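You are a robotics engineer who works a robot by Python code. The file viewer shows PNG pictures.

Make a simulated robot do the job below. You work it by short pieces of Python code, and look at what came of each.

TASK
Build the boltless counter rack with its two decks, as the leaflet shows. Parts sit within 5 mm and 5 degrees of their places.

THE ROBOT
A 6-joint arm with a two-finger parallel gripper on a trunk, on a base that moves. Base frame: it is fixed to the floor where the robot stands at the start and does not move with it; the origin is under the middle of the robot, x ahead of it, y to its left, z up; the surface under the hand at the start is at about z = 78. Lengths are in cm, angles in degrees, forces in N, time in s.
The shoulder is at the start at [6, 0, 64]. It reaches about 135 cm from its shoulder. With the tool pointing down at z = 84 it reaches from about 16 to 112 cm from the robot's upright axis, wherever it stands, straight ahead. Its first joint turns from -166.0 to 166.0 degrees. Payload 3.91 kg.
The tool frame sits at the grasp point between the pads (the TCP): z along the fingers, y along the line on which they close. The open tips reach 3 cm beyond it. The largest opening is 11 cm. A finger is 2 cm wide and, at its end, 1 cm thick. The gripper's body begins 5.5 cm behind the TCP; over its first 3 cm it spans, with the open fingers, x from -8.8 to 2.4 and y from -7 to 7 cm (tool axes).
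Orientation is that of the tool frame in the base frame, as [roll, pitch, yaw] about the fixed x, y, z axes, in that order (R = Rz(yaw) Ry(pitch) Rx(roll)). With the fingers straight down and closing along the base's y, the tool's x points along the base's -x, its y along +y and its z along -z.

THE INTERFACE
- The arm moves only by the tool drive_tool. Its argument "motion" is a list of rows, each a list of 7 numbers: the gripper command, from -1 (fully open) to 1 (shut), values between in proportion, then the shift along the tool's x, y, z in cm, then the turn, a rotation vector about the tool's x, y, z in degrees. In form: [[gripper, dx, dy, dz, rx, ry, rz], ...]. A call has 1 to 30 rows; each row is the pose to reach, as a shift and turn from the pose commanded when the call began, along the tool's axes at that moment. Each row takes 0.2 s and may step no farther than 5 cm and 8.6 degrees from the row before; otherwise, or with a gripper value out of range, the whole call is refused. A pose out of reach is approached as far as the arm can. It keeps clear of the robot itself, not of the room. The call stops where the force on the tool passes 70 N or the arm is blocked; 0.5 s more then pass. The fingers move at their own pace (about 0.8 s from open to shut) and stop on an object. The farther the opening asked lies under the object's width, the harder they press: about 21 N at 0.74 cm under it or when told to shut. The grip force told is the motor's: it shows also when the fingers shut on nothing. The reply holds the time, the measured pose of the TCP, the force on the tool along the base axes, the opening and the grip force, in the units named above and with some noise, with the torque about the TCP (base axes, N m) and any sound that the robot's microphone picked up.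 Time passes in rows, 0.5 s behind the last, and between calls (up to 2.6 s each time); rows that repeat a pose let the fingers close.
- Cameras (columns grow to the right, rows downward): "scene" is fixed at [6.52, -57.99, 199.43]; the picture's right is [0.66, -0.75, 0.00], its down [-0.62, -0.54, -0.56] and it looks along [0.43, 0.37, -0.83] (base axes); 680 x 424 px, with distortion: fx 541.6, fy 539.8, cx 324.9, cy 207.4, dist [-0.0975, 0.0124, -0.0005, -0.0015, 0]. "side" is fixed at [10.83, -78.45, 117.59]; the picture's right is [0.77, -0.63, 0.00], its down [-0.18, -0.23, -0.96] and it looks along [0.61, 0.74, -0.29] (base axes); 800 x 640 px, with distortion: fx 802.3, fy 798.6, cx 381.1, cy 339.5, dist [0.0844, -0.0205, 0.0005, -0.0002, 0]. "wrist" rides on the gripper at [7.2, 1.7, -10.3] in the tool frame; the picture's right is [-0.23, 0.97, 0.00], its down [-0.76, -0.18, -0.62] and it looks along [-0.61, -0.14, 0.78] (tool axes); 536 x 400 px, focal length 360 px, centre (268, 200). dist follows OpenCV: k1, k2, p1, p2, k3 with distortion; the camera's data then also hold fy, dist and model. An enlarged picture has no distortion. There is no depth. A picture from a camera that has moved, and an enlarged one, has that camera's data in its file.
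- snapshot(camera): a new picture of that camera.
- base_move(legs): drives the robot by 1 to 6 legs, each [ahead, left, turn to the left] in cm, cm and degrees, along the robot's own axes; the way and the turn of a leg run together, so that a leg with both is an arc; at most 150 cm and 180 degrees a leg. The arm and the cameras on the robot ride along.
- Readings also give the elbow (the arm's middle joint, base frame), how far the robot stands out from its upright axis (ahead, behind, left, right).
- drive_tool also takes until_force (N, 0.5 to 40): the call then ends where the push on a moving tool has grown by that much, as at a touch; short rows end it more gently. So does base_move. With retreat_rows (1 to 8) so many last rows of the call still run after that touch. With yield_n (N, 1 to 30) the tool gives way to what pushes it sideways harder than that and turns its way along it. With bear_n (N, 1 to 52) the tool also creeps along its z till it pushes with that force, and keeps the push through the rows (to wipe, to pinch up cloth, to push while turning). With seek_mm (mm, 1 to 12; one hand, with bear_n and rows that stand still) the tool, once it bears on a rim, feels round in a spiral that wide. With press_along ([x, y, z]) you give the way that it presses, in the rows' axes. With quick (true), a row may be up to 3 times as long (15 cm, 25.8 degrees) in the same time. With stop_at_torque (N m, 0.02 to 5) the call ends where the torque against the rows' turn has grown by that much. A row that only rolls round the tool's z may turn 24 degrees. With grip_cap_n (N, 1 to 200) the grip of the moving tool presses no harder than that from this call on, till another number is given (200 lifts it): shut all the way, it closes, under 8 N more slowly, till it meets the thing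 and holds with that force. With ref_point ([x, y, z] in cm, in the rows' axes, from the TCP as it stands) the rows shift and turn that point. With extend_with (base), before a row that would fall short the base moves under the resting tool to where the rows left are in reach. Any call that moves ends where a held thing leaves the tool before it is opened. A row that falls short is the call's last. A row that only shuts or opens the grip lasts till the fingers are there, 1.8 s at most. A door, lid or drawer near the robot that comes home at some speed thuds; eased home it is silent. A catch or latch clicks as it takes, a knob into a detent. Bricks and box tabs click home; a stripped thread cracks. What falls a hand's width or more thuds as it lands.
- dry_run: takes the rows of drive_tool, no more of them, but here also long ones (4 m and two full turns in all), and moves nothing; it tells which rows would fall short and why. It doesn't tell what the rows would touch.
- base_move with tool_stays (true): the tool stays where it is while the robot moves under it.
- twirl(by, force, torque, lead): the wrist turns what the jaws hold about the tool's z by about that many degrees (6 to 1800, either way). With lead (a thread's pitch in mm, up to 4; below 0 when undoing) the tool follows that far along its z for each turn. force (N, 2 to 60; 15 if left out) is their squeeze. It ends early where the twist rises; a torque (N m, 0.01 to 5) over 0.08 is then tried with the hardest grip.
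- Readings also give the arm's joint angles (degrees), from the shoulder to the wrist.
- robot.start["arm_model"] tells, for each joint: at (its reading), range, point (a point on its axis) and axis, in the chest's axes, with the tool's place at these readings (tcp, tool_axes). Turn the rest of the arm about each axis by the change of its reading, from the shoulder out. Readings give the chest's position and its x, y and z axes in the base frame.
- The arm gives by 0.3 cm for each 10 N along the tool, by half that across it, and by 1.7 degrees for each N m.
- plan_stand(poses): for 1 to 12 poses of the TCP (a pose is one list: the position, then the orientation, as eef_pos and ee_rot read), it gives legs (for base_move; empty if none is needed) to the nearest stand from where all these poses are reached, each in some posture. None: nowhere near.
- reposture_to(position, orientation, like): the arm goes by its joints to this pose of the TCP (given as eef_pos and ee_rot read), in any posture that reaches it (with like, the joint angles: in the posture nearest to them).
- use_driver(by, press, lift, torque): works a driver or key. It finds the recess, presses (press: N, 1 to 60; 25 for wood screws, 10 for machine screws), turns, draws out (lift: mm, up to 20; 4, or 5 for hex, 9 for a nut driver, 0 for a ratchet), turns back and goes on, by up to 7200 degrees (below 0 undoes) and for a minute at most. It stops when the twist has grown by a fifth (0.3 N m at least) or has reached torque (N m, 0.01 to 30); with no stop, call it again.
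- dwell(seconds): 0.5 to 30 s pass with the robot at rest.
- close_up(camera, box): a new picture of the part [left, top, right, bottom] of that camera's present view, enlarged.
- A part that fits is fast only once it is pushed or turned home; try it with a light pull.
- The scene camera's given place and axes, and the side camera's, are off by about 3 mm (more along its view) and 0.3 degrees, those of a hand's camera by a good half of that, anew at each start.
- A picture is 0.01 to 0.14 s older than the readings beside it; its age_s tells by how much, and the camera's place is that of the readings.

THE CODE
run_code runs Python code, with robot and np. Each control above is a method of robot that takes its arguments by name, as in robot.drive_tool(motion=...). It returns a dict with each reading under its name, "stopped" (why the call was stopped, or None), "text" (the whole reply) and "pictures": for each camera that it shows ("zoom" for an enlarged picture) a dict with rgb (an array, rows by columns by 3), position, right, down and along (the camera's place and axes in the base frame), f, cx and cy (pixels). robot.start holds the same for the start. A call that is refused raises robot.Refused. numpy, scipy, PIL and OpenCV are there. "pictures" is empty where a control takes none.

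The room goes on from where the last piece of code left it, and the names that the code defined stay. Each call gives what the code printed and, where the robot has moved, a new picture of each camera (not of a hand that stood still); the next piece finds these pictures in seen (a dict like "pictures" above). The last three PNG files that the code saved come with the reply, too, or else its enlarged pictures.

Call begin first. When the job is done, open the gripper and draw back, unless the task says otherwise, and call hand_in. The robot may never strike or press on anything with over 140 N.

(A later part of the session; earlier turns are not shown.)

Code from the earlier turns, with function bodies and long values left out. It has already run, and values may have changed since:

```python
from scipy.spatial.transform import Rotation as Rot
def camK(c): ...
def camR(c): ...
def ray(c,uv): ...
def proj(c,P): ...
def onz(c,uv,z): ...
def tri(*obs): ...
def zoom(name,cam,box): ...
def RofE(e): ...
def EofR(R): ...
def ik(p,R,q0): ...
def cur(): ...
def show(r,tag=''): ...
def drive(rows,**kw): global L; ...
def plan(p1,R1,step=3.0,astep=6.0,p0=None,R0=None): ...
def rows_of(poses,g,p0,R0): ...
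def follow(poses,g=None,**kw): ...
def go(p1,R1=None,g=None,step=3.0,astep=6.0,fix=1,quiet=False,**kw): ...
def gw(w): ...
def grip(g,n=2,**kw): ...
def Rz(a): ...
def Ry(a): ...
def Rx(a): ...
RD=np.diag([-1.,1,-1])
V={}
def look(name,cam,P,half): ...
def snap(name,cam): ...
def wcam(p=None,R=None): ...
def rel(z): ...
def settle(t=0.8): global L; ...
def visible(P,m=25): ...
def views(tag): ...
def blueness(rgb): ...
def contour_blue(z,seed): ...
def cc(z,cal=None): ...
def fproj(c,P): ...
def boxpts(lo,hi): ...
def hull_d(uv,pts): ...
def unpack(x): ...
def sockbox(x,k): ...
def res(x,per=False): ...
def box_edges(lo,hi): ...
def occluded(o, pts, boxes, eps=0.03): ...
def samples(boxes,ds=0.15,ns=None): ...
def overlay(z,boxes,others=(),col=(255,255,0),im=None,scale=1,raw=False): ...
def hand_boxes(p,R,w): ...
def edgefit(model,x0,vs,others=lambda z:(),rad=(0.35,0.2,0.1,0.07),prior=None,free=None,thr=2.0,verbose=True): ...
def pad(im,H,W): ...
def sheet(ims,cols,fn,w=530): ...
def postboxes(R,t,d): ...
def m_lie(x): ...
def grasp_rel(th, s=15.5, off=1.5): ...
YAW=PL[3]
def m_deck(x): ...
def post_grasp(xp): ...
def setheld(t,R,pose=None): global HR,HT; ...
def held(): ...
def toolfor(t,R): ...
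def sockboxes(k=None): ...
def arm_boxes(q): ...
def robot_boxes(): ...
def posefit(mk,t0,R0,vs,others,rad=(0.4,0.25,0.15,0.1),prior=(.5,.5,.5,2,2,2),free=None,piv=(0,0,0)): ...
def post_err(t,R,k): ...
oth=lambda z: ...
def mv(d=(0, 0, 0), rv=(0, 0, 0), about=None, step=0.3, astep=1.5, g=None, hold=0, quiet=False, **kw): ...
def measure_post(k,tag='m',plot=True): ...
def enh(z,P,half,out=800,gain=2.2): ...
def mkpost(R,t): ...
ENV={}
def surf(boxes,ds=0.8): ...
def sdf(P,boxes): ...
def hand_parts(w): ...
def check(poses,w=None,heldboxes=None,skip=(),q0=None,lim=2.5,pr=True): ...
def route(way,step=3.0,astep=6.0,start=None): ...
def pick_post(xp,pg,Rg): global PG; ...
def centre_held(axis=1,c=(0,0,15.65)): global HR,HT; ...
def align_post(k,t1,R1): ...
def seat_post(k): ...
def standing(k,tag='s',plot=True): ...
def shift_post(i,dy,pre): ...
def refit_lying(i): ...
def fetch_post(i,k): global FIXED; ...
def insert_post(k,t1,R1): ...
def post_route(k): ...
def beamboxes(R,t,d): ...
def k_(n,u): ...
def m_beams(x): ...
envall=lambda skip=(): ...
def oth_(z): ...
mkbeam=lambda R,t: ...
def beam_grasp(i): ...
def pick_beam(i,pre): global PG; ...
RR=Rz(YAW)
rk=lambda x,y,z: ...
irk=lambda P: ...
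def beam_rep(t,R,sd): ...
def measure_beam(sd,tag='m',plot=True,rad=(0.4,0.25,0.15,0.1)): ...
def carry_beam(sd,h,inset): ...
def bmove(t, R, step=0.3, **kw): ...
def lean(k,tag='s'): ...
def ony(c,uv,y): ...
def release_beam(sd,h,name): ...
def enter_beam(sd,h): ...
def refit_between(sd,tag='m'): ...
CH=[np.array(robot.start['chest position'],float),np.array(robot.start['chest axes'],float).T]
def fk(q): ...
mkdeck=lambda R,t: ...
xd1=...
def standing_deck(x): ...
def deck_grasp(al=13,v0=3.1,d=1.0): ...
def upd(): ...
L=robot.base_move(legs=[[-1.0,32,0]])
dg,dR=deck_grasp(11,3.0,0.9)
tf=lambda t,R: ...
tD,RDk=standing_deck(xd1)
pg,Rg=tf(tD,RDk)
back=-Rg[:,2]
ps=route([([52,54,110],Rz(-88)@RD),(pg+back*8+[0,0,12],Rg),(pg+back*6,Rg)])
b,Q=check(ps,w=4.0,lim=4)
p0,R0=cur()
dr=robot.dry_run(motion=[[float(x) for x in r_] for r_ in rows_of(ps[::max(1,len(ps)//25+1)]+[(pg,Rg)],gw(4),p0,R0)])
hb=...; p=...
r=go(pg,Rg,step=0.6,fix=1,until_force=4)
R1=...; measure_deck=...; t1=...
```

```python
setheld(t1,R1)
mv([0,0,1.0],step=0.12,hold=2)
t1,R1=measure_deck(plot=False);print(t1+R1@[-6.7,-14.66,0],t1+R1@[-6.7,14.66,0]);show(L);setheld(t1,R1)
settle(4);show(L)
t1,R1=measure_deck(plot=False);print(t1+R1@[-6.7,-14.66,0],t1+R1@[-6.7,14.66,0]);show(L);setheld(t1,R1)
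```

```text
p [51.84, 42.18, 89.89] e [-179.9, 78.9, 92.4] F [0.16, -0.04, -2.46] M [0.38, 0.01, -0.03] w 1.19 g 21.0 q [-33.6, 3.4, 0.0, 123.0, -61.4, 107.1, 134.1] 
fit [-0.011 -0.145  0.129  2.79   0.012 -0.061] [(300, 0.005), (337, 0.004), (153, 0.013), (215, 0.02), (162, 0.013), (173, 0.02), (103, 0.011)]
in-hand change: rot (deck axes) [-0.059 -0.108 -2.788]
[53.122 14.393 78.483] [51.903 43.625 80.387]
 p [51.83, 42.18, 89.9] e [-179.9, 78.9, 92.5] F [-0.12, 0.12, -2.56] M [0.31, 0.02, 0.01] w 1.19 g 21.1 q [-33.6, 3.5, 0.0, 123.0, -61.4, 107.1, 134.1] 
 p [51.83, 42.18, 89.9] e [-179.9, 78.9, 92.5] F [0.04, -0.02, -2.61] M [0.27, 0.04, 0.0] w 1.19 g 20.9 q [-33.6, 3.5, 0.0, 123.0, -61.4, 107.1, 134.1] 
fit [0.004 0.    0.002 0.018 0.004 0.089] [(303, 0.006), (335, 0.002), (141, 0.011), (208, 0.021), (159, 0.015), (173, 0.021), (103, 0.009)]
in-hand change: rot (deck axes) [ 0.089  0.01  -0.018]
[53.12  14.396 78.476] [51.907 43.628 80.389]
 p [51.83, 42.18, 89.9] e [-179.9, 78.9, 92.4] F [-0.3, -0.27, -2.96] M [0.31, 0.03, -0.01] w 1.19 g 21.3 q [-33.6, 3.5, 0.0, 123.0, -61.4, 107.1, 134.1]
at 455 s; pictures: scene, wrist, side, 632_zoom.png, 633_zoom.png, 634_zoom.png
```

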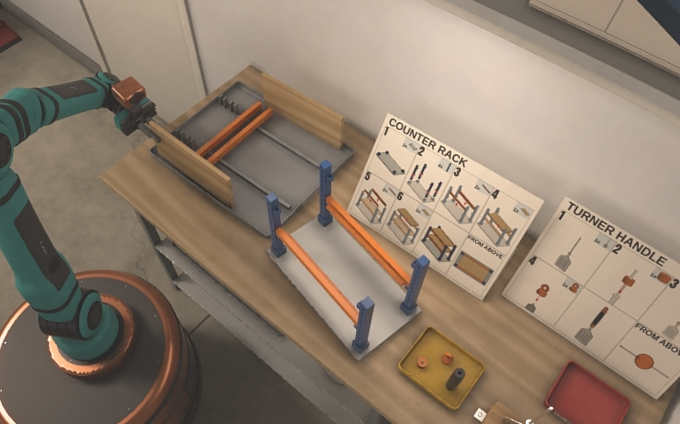

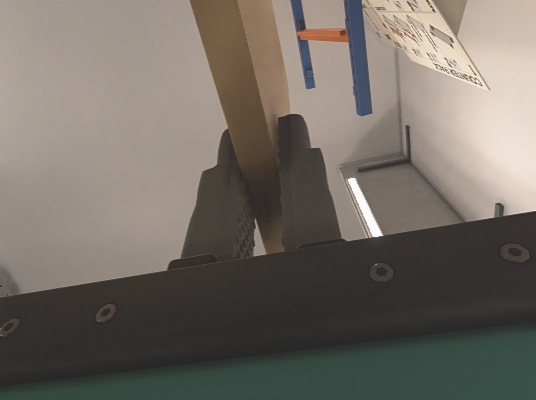

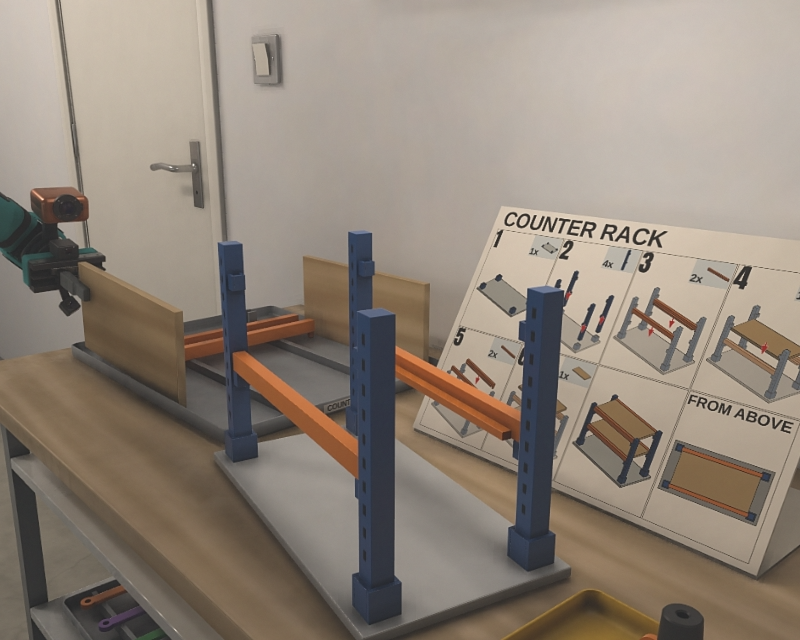

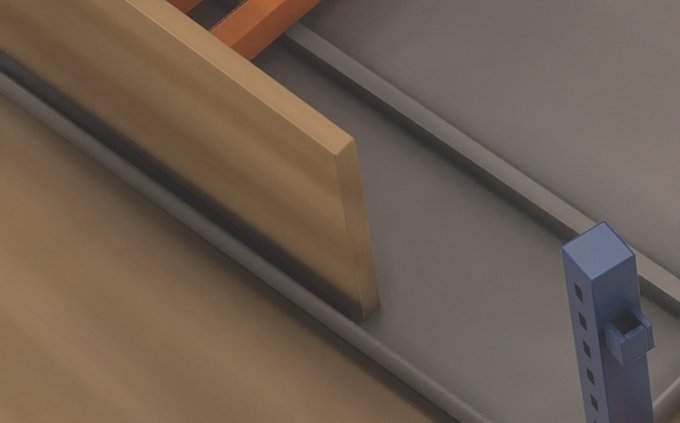

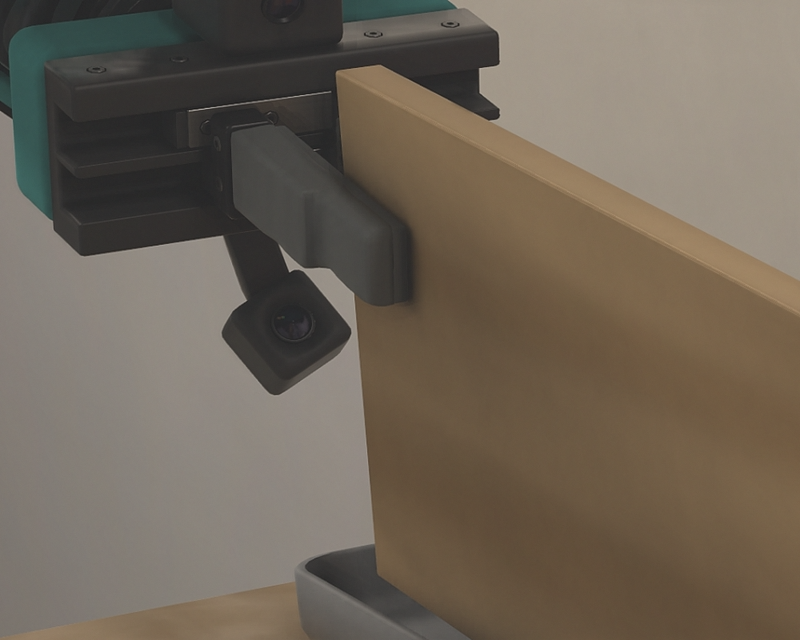

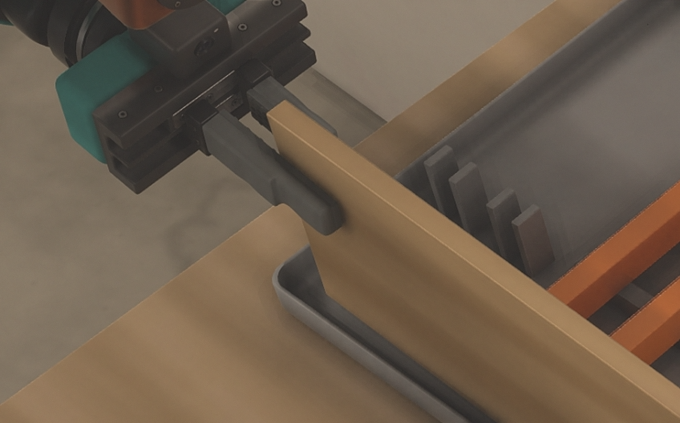

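```python
corner=t1+R1@[-6.7,-14.66,0];nrm=R1[:,2]*np.sign(R1[0,2])
def arc(about,axis,ang,n,start=None):
    p0,R0=start or cur()
    return [(about+Q@(p0-about),Q@R0) for Q in [Rot.from_rotvec(np.radians(ang*k/n)*np.array(axis)).as_matrix() for k in range(1,n+1)]]
ps=arc(corner,nrm,50,28)
b,Q=check(ps,heldboxes=mkdeck(HR,HT),lim=3)
follow(ps);settle();show(L)
t1,R1=measure_deck(plot=False);setheld(t1,R1);print(t1+R1@[-6.7,-14.66,0])
mv([0,0,1.5],step=0.12,hold=2)
t1,R1=measure_deck();setheld(t1,R1);print(t1+R1@[-6.7,-14.66,0]);show(L)
```

```text
clear: {('held', 'table'): (0.23, 27), ('held', 'lie2'): (1.64, 0), ('held', 'lie3'): (1.65, 0), ('held', 'trayrim'): (0.7, 0)} | q min [-33. -12.   0. 104. -61.  87.  91.] max [ -2.   3.   0. 122. -29. 106. 133.] jump 1.9
 p [52.57, 23.2, 107.24] e [179.9, 28.7, 92.1] F [-0.24, -0.05, -3.11] M [0.18, -0.01, 0.0] w 1.19 g 20.9 q [-1.8, -12.1, 0.0, 104.4, -28.9, 87.6, 90.9] 
fit [ 0.032  0.193 -0.001 -0.33   0.14   0.092] [(226, 0.015), (297, 0.002), (164, 0.018), (150, 0.001), (112, 0.013), (122, 0.019), (108, 0.011)]
in-hand change: rot (deck axes) [-0.068  0.165  0.324]
[53.105 14.216 78.608]
 p [52.6, 23.38, 108.6] e [179.9, 28.7, 92.1] F [0.07, 0.25, -2.72] M [0.2, 0.05, -0.01] w 1.19 g 20.9 q [-1.8, -12.0, 0.0, 102.8, -28.9, 88.9, 90.2] 
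fit [-0.031 -0.177  0.098  0.086  0.014  0.008] [(222, 0.006), (299, 0.002), (183, 0.02), (149, 0.001), (113, 0.013), (122, 0.017), (96, 0.01)]
in-hand change: rot (deck axes) [-0.004  0.013 -0.087]
[53.13  14.262 80.079]
 p [52.63, 23.43, 108.61] e [179.9, 28.8, 92.1] F [-0.08, 0.2, -3.1] M [0.18, 0.01, -0.02] w 1.19 g 21.7 q [-1.9, -12.0, 0.0, 102.8, -28.9, 88.9, 90.2]
at 467 s; pictures: scene, wrist, side, fit.png
```

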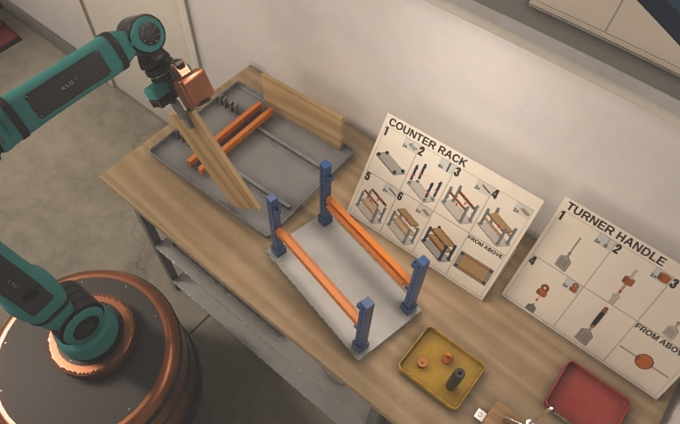

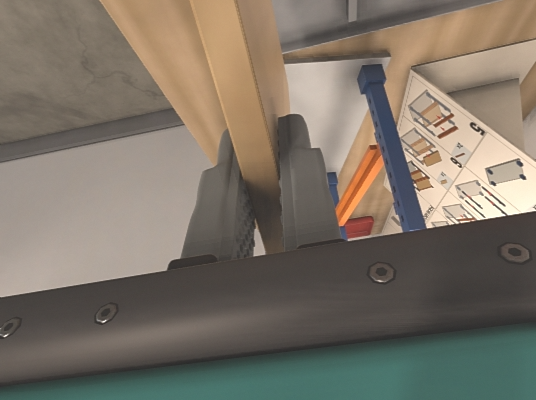

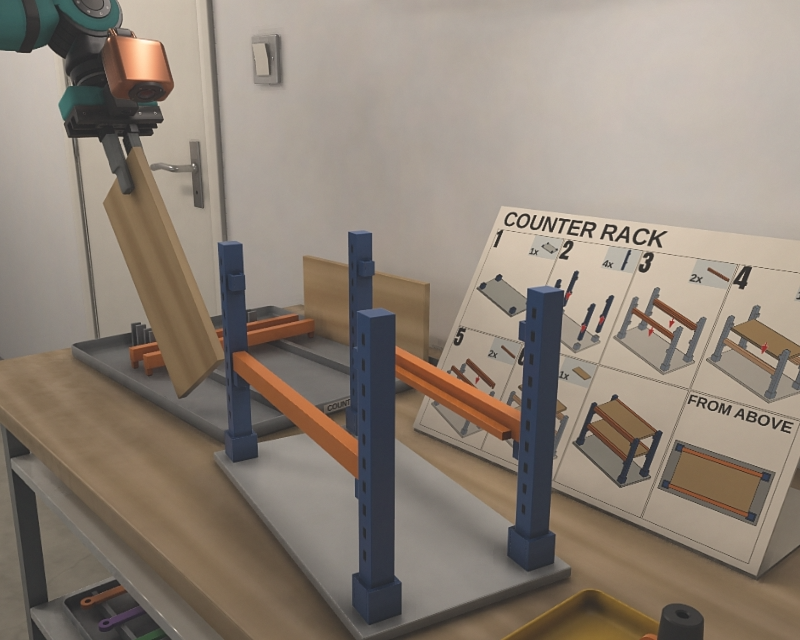

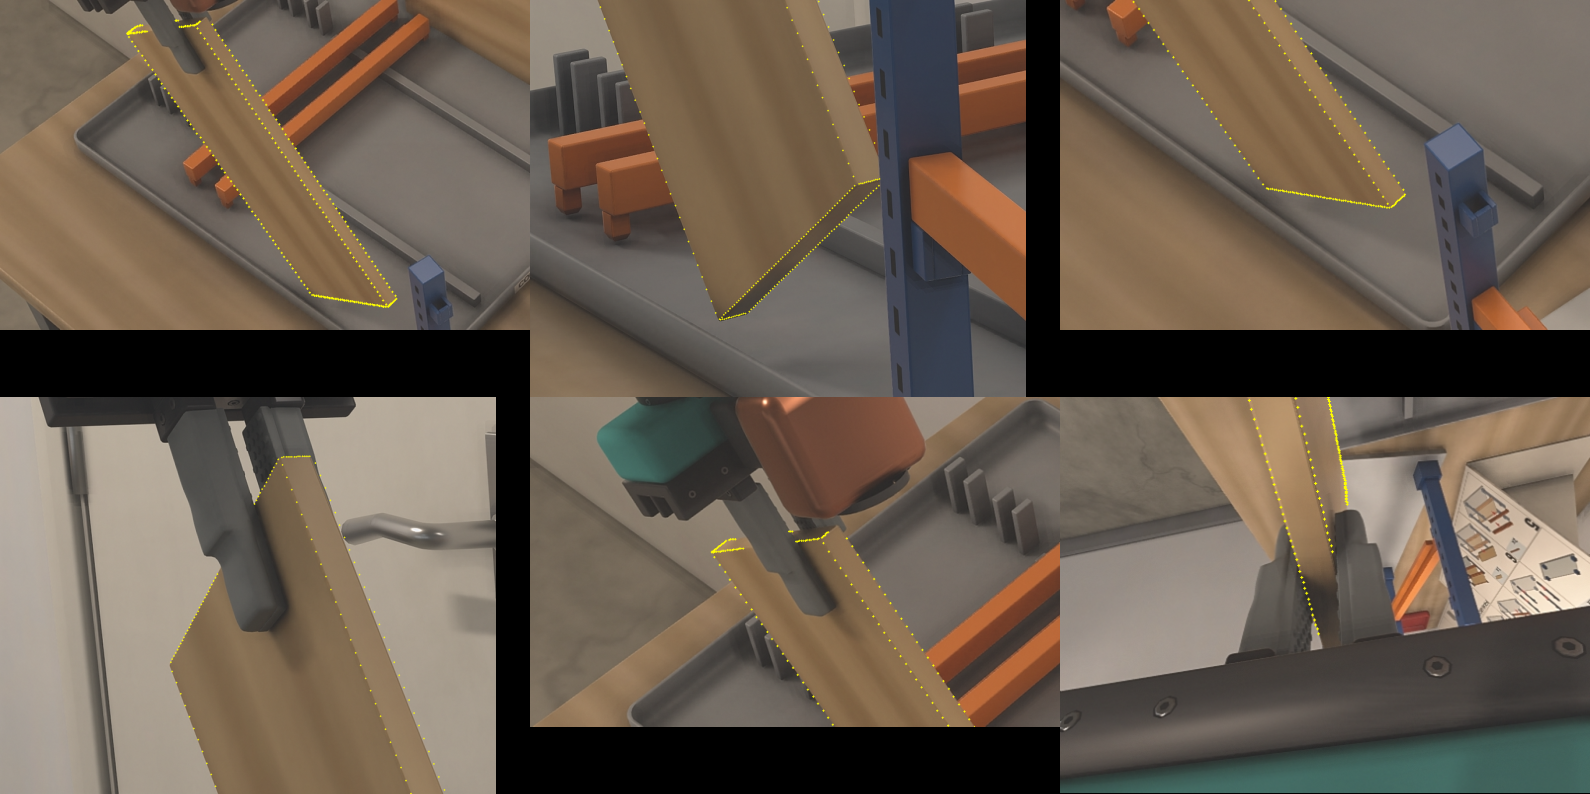

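```python
def twist(poses):
    o=[]
    for p,R in poses:
        com=R@HT;gc=R@np.array([0,0,1.0]);o.append(abs(np.cross((com-gc)/100,[0,0,-3.1])@R[:,1]))
    return round(max(o),3)
def tcp_with(p,Rd): return np.array(p,float),Rd@HR.T
t,R=held();beta=np.degrees(np.arcsin(R[2,1]));print(beta,'grasp in deck frame',-HR.T@HT)
way=[tcp_with([56,28,115],R),tcp_with([57,28,115],Rz(0)@Rx(beta)@Ry(-45)),tcp_with([58,26,115],Rz(-5)@Rx(beta)),tcp_with([59,22,114],Rz(YAW)),toolfor(rk(0,0,31),RR)]
ps=route(way,step=1.5,astep=3);b,Q=check(ps,heldboxes=mkdeck(HR,HT),lim=4);print(len(ps),twist(ps))
if (not b or min(v[0] for v in b.values())>1.2) and twist(ps)<0.24 and np.abs(Q[:,5]).max()<114:
    follow(ps);settle();show(L)
    def deck_rep(t,R):
        print('deck centre',irk(t),'ends',irk(t+R@[0,14.66,0]),irk(t-R@[0,14.66,0]),'rot',np.degrees(Rot.from_matrix(RR.T@R).as_euler('yxz')))
    deck_rep(*held());t1,R1=measure_deck(rad=(0.9,0.5,0.3,0.15,0.1));deck_rep(t1,R1)
```

```text
53.603076945011836 grasp in deck frame [ 2.84  13.753  0.123]
clear: {('held', 'table'): (2.89, 0), ('held', 'trayrim'): (1.54, 0), ('held', 'postA'): (1.75, 45), ('body', 'postB'): (2.37, 73)} | q min [-10. -11.   0.  88. -90.  90.   7.] max [ 19.   7.   0. 103. -29. 117.  92.] jump 3.0
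74 0.167
at 467 s; pictures: none, as the robot has not moved
```

```python
way=[tcp_with([56,28,116],R),tcp_with([57,27,116],Rz(3)@Rx(beta)@Ry(-45)),tcp_with([58,25,116],Rz(3)@Rx(beta)),tcp_with([59,19,116],Rz(3)),toolfor(rk(0,0,31),RR)]
ps=route(way,step=1.5,astep=3);b,Q=check(ps,heldboxes=mkdeck(HR,HT),lim=4);print(len(ps),twist(ps))
def deck_rep(t,R):
    print('deck centre',irk(t),'ends',irk(t+R@[0,14.66,0]),irk(t-R@[0,14.66,0]),'roll,pitch,yaw',np.degrees(Rot.from_matrix(RR.T@R).as_euler('yxz')))
if (not b or min(v[0] for v in b.values())>1.2) and twist(ps)<0.24 and np.abs(Q[:,5]).max()<114:
    follow(ps);settle();show(L)
    deck_rep(*held());t1,R1=measure_deck(rad=(0.9,0.5,0.3,0.15,0.1));deck_rep(t1,R1)
```

```text
clear: {('held', 'table'): (2.88, 0), ('held', 'trayrim'): (1.46, 0), ('held', 'postA'): (-0.2, 46), ('held', 'postB'): (2.74, 48), ('body', 'postB'): (2.37, 74)} | q min [ -9. -11.   0.  89. -90.  90.  -1.] max [ 19.   7.   0. 105. -29. 103.  91.] jump 3.1
75 0.167
at 467 s; pictures: none, as the robot has not moved
```

```python
way=[tcp_with([55,25,113],R),tcp_with([57,29,117],R),tcp_with([58,29,117],Rz(4)@Rx(beta)@Ry(-45)),tcp_with([59,29,117],Rz(4)@Rx(beta)),tcp_with([60,28,117],Rz(5)),tcp_with([60,10,115],Rz(0)),toolfor(rk(0,0,31),RR)]
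ps=route(way,step=1.5,astep=3);b,Q=check(ps,heldboxes=mkdeck(HR,HT),lim=4);print(len(ps),twist(ps))
if (not b or min(v[0] for v in b.values())>1.2) and twist(ps)<0.24 and np.abs(Q[:,5]).max()<114:
    follow(ps);settle();show(L)
    deck_rep(*held());t1,R1=measure_deck(rad=(0.9,0.5,0.3,0.15,0.1));deck_rep(t1,R1)
```

```text
clear: {('held', 'table'): (2.93, 0), ('held', 'trayrim'): (1.57, 0), ('body', 'postB'): (2.37, 82)} | q min [-17. -11.   0.  86. -90.  90.   1.] max [ 19.   7.   0. 105. -29. 109.  91.] jump 2.9
83 0.167
 p [60.91, -8.91, 110.58] e [-90.1, -0.3, 162.2] F [-0.32, -0.16, -3.19] M [0.42, -0.15, -0.01] w 1.19 g 21.0 q [18.7, 6.8, 0.0, 100.1, -90.1, 89.2, 16.8] 
deck centre [ 0.352 -0.046 31.159] ends [ 0.196 14.613 31.195] [  0.509 -14.706  31.123] roll,pitch,yaw [0.358 0.142 0.613]
fit [-0.071 -0.093  0.125  0.164 -0.125 -0.157] [(367, 0.009), (355, 0.001), (230, 0.009), (203, 0.014), (198, 0.016), (120, 0.013), (103, 0.01)]
in-hand change: rot (deck axes) [ 0.185 -0.094 -0.155]
deck centre [ 0.262 -0.143 31.235] ends [ 0.146 14.516 31.318] [  0.379 -14.802  31.151] roll,pitch,yaw [0.265 0.326 0.456]
at 488 s; pictures: scene, wrist, side, fit.png
```

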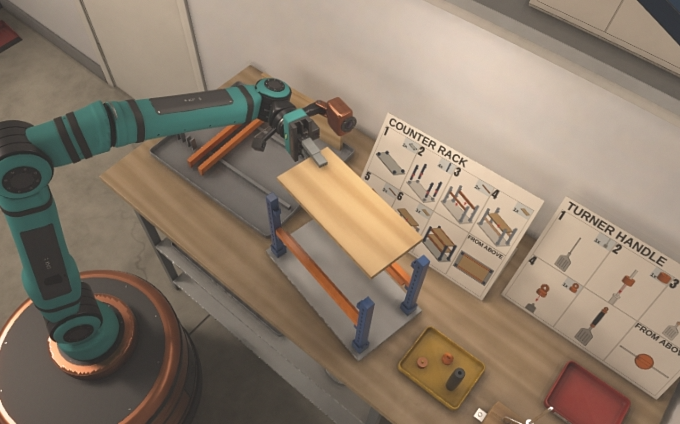

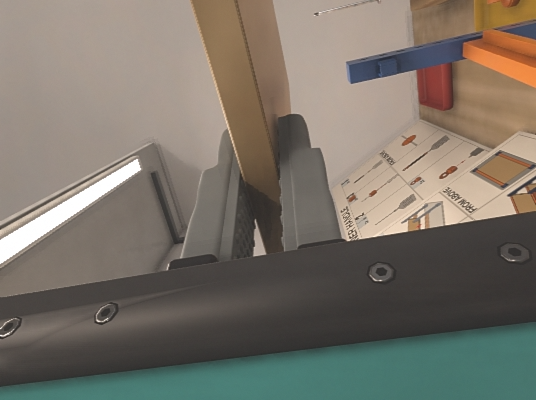

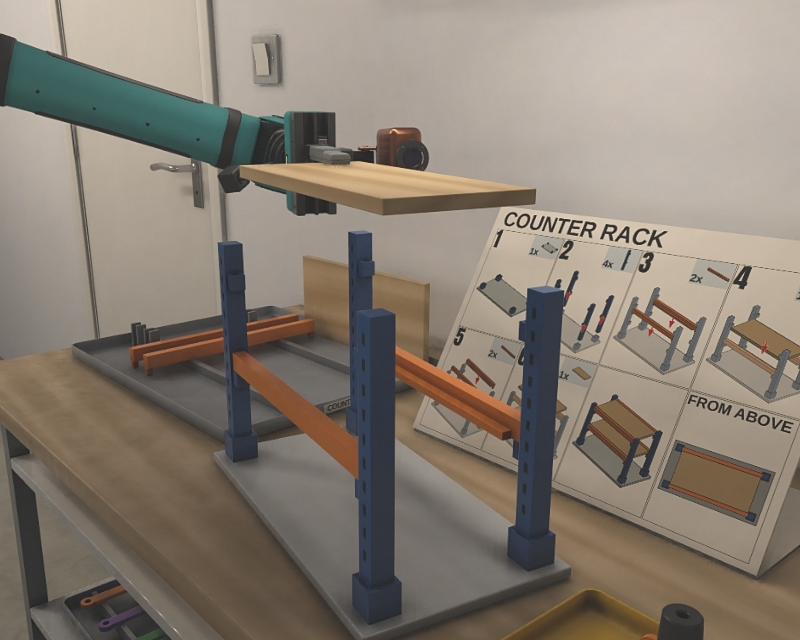

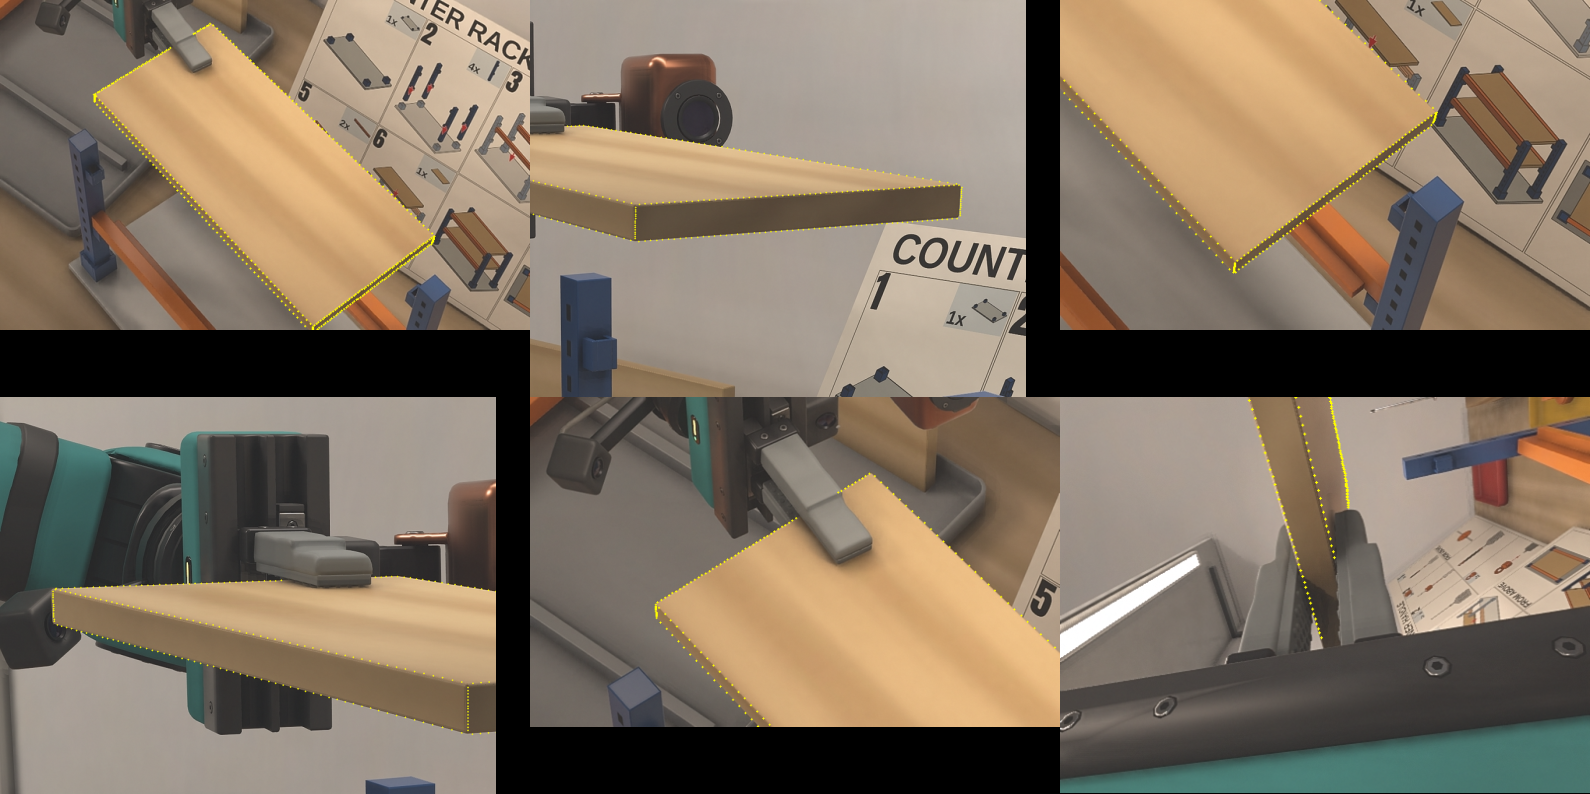

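```python
setheld(t1,R1);BT=[t1,R1]
RL=RR@Ry(-23)
check([toolfor(rk(0,0,h),RL) for h in np.arange(31,15.9,-1)]+[toolfor(rk(0,0,16),RR@Ry(a)) for a in np.arange(-23,1,3.)],heldboxes=mkdeck(HR,HT),lim=2)
bmove(rk(0,0,28),RL,step=0.5,astep=1.5,hold=1)
t1,R1=measure_deck(plot=False);deck_rep(t1,R1);setheld(t1,R1);BT=[t1,R1]
bmove(rk(0,0,27.8),RL,step=0.15,astep=0.3,hold=1)
bmove(rk(0,0,24.5),RL,step=0.25,until_force=3,hold=1)
t1,R1=measure_deck();deck_rep(t1,R1);show(L)
```

```text
clear: {('held', 'postD'): (0.36, 17), ('held', 'postA'): (0.36, 17), ('body', 'postB'): (1.98, 4), ('fingers', 'postB'): (1.54, 7), ('held', 'postB'): (0.34, 17), ('held', 'postC'): (0.36, 18), ('copper', 'postB'): (0.67, 15), ('held', 'beam2'): (0.92, 15)} | q min [ 19.   7.   0.  99. -90.  88.  35.] max [ 19.  12.   0. 110. -88.  90.  53.] jump 2.7
 p [60.59, -8.73, 108.31] e [-92.9, 22.8, 160.7] F [0.0, 0.0, -3.4] M [0.37, -0.19, 0.02] w 1.19 g 20.6 q [18.7, 6.8, 0.0, 101.6, -87.7, 88.7, 41.4] 
fit [-0.051  0.037 -0.048 -0.149  0.017  0.14 ] [(370, 0.011), (284, 0.002), (241, 0.012), (177, 0.013), (153, 0.016), (101, 0.014), (105, 0.011)]
in-hand change: rot (deck axes) [-0.083 -0.012  0.187]
deck centre [-0.101  0.02  27.909] ends [-0.027 14.68  27.857] [ -0.176 -14.639  27.961] roll,pitch,yaw [-23.005  -0.202  -0.29 ]
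 p [60.61, -8.7, 108.28] e [-92.9, 23.1, 161.3] F [-0.6, 0.7, -3.1] M [0.36, -0.14, 0.03] w 1.19 g 20.8 q [18.7, 6.7, 0.0, 101.7, -87.8, 88.1, 41.5] 
 p [60.57, -8.75, 104.99] e [-92.9, 23.1, 161.3] F [-0.3, 0.6, -2.6] M [0.39, -0.17, 0.0] w 1.19 g 20.7 q [18.7, 7.5, 0.0, 104.2, -87.9, 88.0, 44.9] 
fit [ 0.145 -0.023  0.076  0.092  0.127 -0.121] [(337, 0.02), (282, 0.002), (209, 0.012), (168, 0.014), (143, 0.018), (100, 0.014), (107, 0.01)]
in-hand change: rot (deck axes) [ 0.014  0.142 -0.137]
deck centre [ 0.138  0.028 24.612] ends [ 0.09  14.688 24.567] [  0.187 -14.631  24.658] roll,pitch,yaw [-23.159  -0.179   0.188]
 p [60.56, -8.71, 104.96] e [-92.9, 23.1, 161.3] F [-0.12, 0.27, -2.76] M [0.37, -0.18, -0.03] w 1.19 g 21.5 q [18.6, 7.5, 0.0, 104.2, -87.9, 88.1, 44.9]
at 497 s; pictures: scene, wrist, side, fit.png
```

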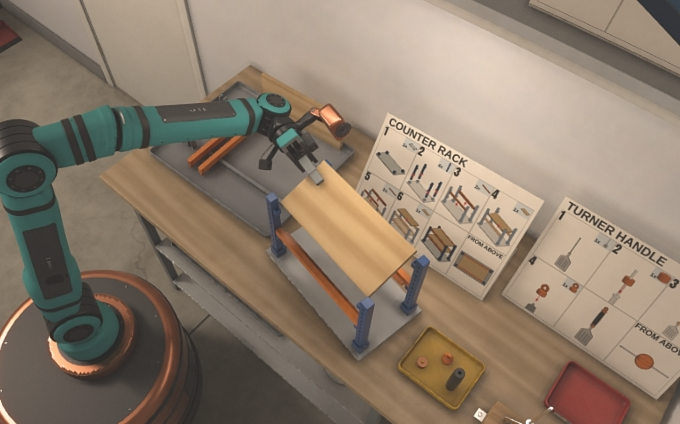

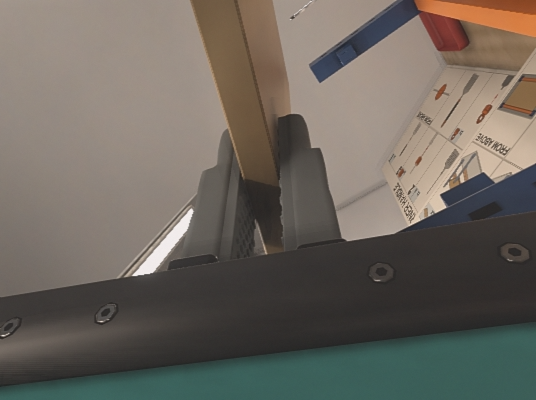

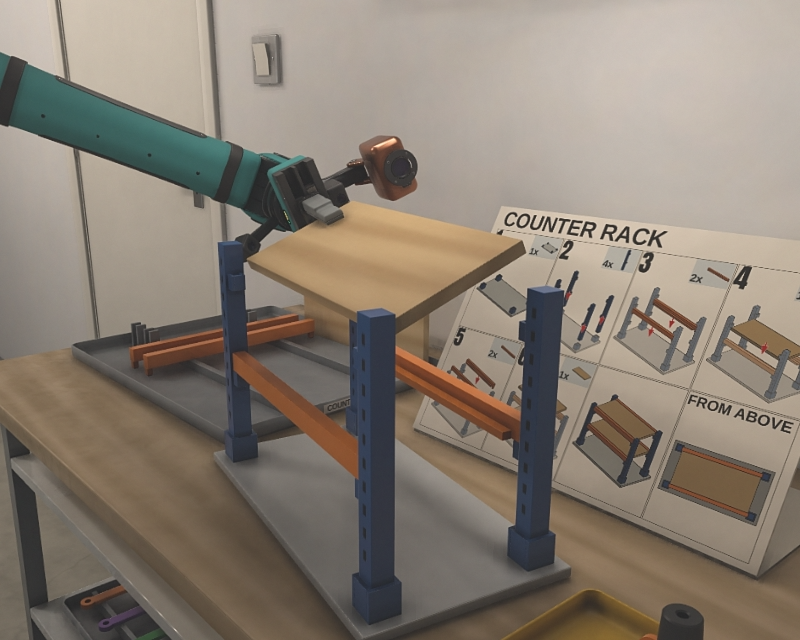

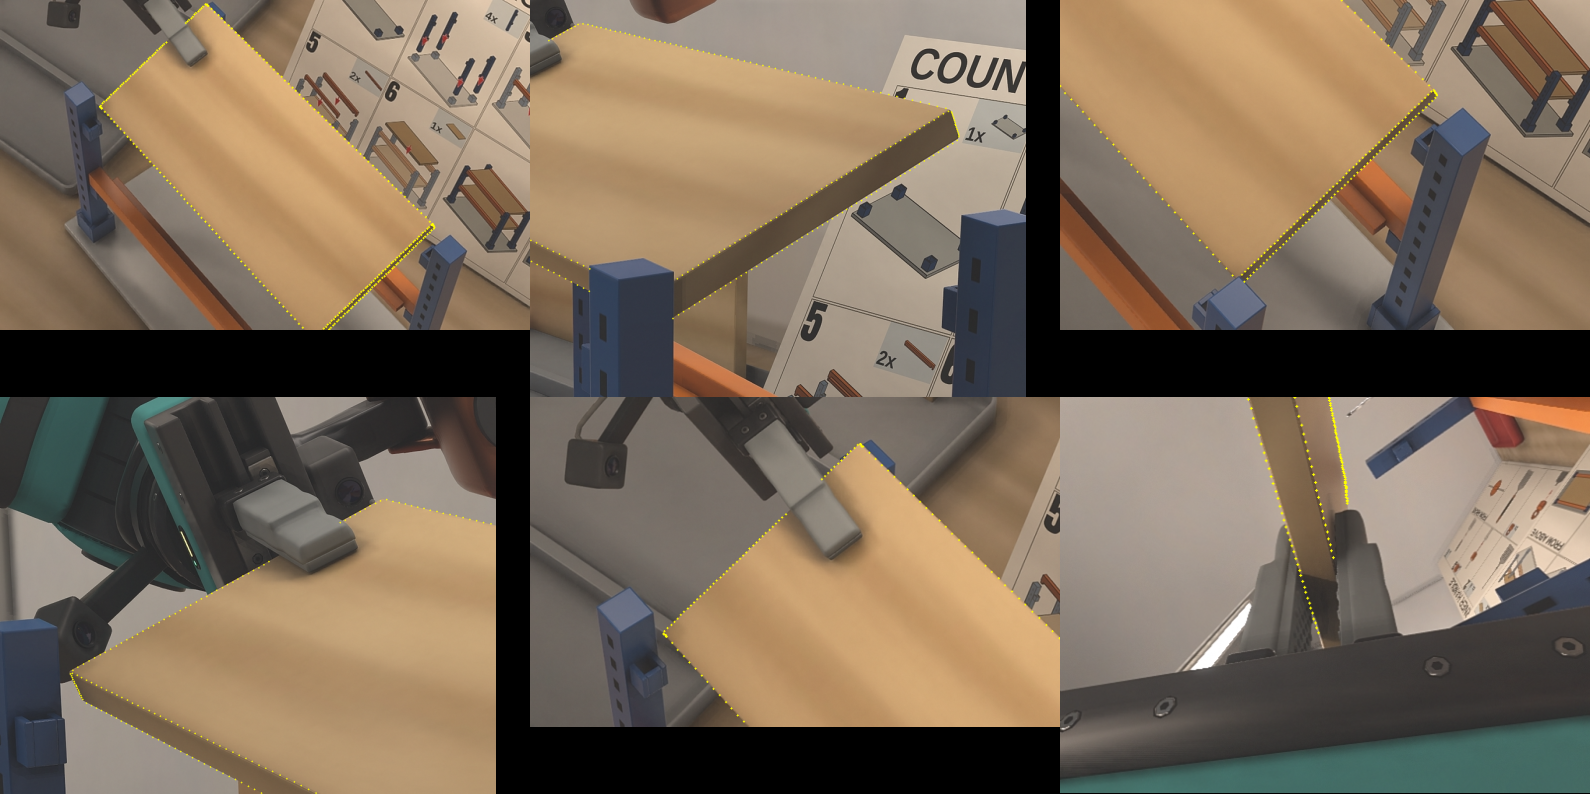

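```python
setheld(t1,R1);BT=[t1,R1]
r=bmove(rk(0.12,0,20.3),RL,step=0.25,until_force=3,hold=1)
t1,R1=measure_deck(plot=False);deck_rep(t1,R1);setheld(t1,R1);BT=[t1,R1]
if not r['stopped']:
    bmove(rk(-0.08,0,19.8),RL,step=0.15,until_force=3,hold=1)
    r=bmove(rk(-0.08,0,15.9),RL,step=0.25,until_force=3,hold=1)
    t1,R1=measure_deck();deck_rep(t1,R1);setheld(t1,R1);BT=[t1,R1];show(L)
```

```text
p [60.66, -8.79, 100.76] e [-93.2, 22.8, 160.6] F [-0.3, -0.6, -2.7] M [0.37, -0.15, -0.03] w 1.19 g 20.8 q [18.7, 9.0, 0.0, 107.0, -87.6, 88.2, 48.9] 
fit [-0.172  0.038 -0.128  0.051 -0.013  0.099] [(334, 0.016), (279, 0.001), (190, 0.011), (149, 0.016), (128, 0.012), (100, 0.013), (109, 0.011)]
in-hand change: rot (deck axes) [ 0.087 -0.003  0.071]
deck centre [-0.003 -0.009 20.247] ends [ 0.073 14.65  20.295] [ -0.078 -14.669  20.198] roll,pitch,yaw [-22.905   0.19   -0.296]
 p [60.47, -8.63, 100.21] e [-93.2, 22.9, 161.1] F [0.0, -0.2, -3.2] M [0.38, -0.16, 0.02] w 1.19 g 21.1 q [18.6, 8.9, 0.0, 107.6, -87.7, 87.7, 49.5] 
 p [60.31, -8.76, 96.33] e [-93.2, 22.9, 161.1] F [0.5, -0.4, -3.1] M [0.39, -0.17, 0.01] w 1.19 g 21.4 q [18.7, 10.4, 0.0, 110.1, -88.0, 87.5, 53.5] 
fit [ 0.234 -0.006  0.074  0.019 -0.111 -0.038] [(334, 0.011), (266, 0.002), (177, 0.014), (138, 0.015), (122, 0.011), (97, 0.005), (101, 0.01)]
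in-hand change: rot (deck axes) [ 0.022 -0.106 -0.05 ]
deck centre [-0.077  0.028 15.835] ends [-0.12  14.688 15.89 ] [ -0.034 -14.632  15.78 ] roll,pitch,yaw [-23.11    0.215   0.167]
 p [60.29, -8.71, 96.33] e [-93.2, 22.9, 161.1] F [-0.29, -0.02, -3.2] M [0.39, -0.13, 0.0] w 1.19 g 21.3 q [18.7, 10.4, 0.0, 110.1, -87.9, 87.5, 53.6]
at 508 s; pictures: scene, wrist, side, fit.png
```

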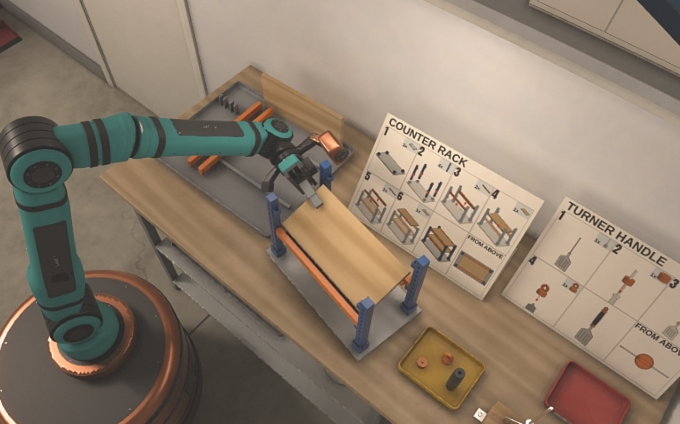

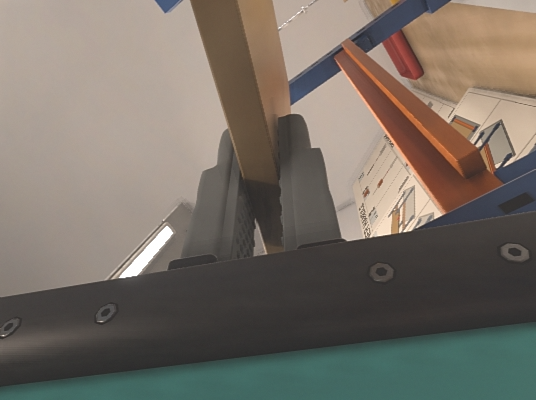

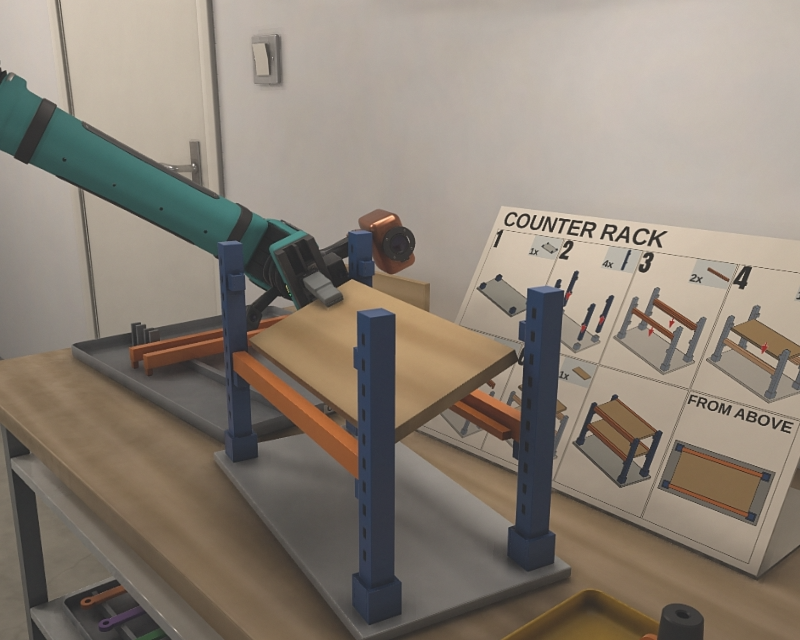

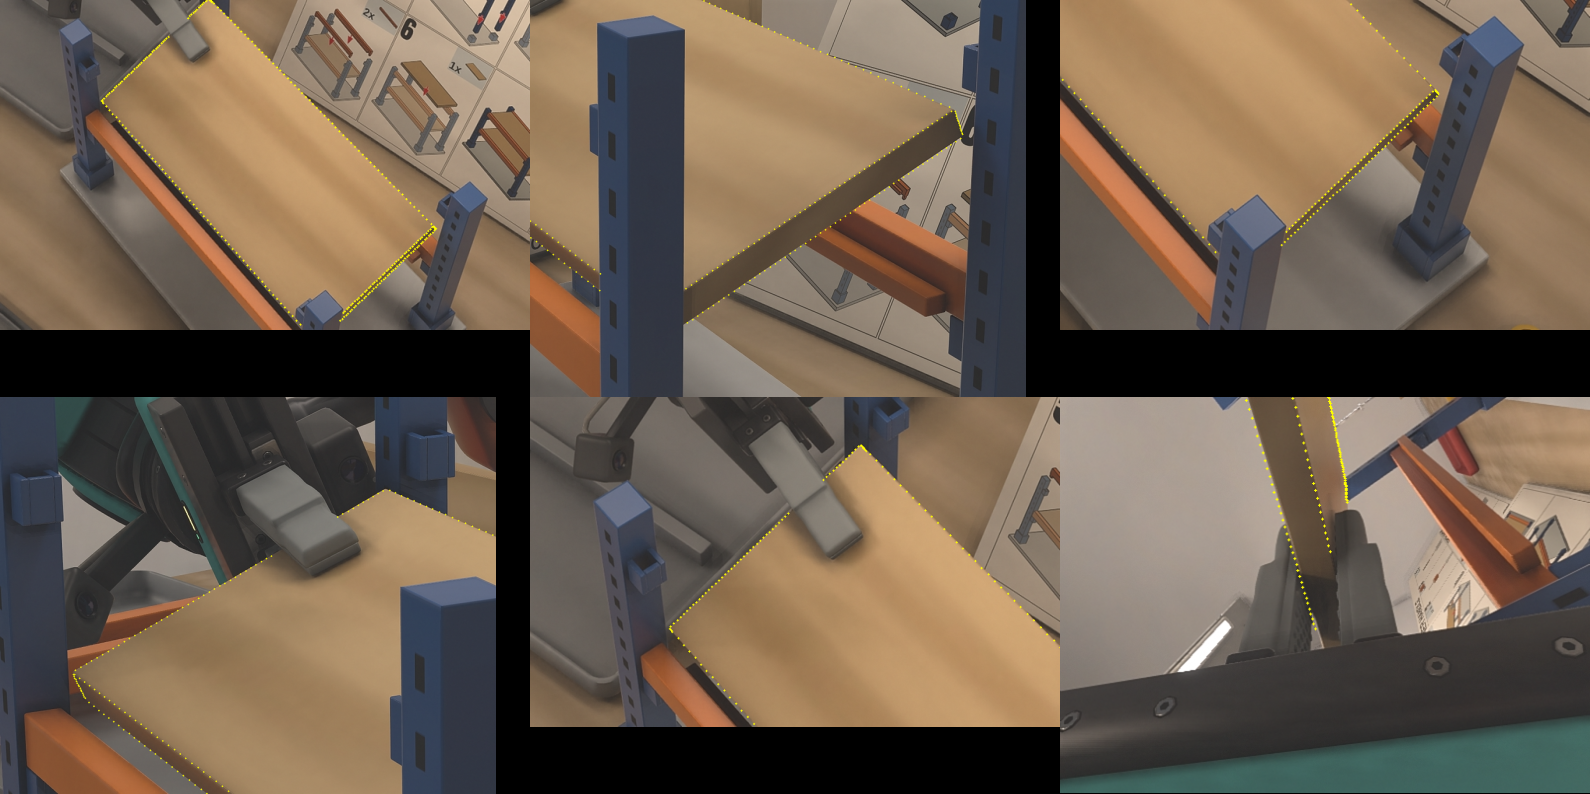

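```python
r=bmove(rk(0.15,0,14.3),RR@Ry(-7),step=0.25,astep=1.0,until_force=3,hold=1)
t1,R1=measure_deck(plot=False);deck_rep(t1,R1);setheld(t1,R1);BT=[t1,R1]
if not r['stopped']:
    bmove(rk(0.15,0,14.1),RR@Ry(-7),step=0.15,astep=0.3,until_force=3,hold=1)
    r=bmove(rk(0.12,0,13.25),RR@Ry(-6),step=0.12,until_force=3,hold=1)
    t1,R1=measure_deck(rad=(0.25,0.15,0.1,0.07));deck_rep(t1,R1);setheld(t1,R1);BT=[t1,R1];show(L)
```

```text
p [60.92, -8.79, 94.0] e [-90.7, 7.1, 161.7] F [0.5, 0.1, -3.3] M [0.39, -0.16, 0.0] w 1.19 g 21.0 q [18.6, 12.4, 0.0, 111.0, -89.6, 89.3, 40.8] 
fit [-0.12  -0.043  0.115 -0.066  0.041 -0.102] [(320, 0.014), (327, 0.001), (176, 0.013), (164, 0.015), (127, 0.018), (114, 0.002), (94, 0.003)]
in-hand change: rot (deck axes) [-0.085  0.027 -0.092]
deck centre [ 0.173  0.004 14.406] ends [ 0.174 14.664 14.41 ] [  0.172 -14.656  14.403] roll,pitch,yaw [-7.115  0.014 -0.004]
 p [60.87, -8.8, 93.57] e [-90.7, 7.1, 161.7] F [-0.2, 0.7, -1.6] M [0.34, -0.15, -0.03] w 1.19 g 20.6 q [18.6, 12.5, 0.0, 111.3, -89.6, 89.3, 41.2] 
 p [60.89, -8.87, 92.75] e [-90.5, 6.1, 161.7] F [0.2, -0.7, -3.0] M [0.39, -0.18, -0.01] w 1.19 g 21.2 q [18.6, 13.0, 0.0, 111.8, -89.8, 89.4, 41.2] 
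fit [-0.06   0.077 -0.023  0.002 -0.081  0.036] [(263, 0.015), (330, 0.002), (167, 0.015), (139, 0.018), (88, 0.012), (105, 0.002), (100, 0.013)]
in-hand change: rot (deck axes) [ 0.02  -0.079  0.033]
deck centre [ 0.089 -0.005 13.206] ends [ 0.089 14.655 13.172] [  0.088 -14.665  13.241] roll,pitch,yaw [-6.163 -0.135 -0.002]
 p [60.89, -8.86, 92.74] e [-90.5, 6.1, 161.7] F [0.04, 0.13, -3.19] M [0.38, -0.16, 0.0] w 1.19 g 21.0 q [18.6, 13.0, 0.0, 111.9, -89.8, 89.4, 41.2]
at 517 s; pictures: scene, wrist, side, fit.png
```

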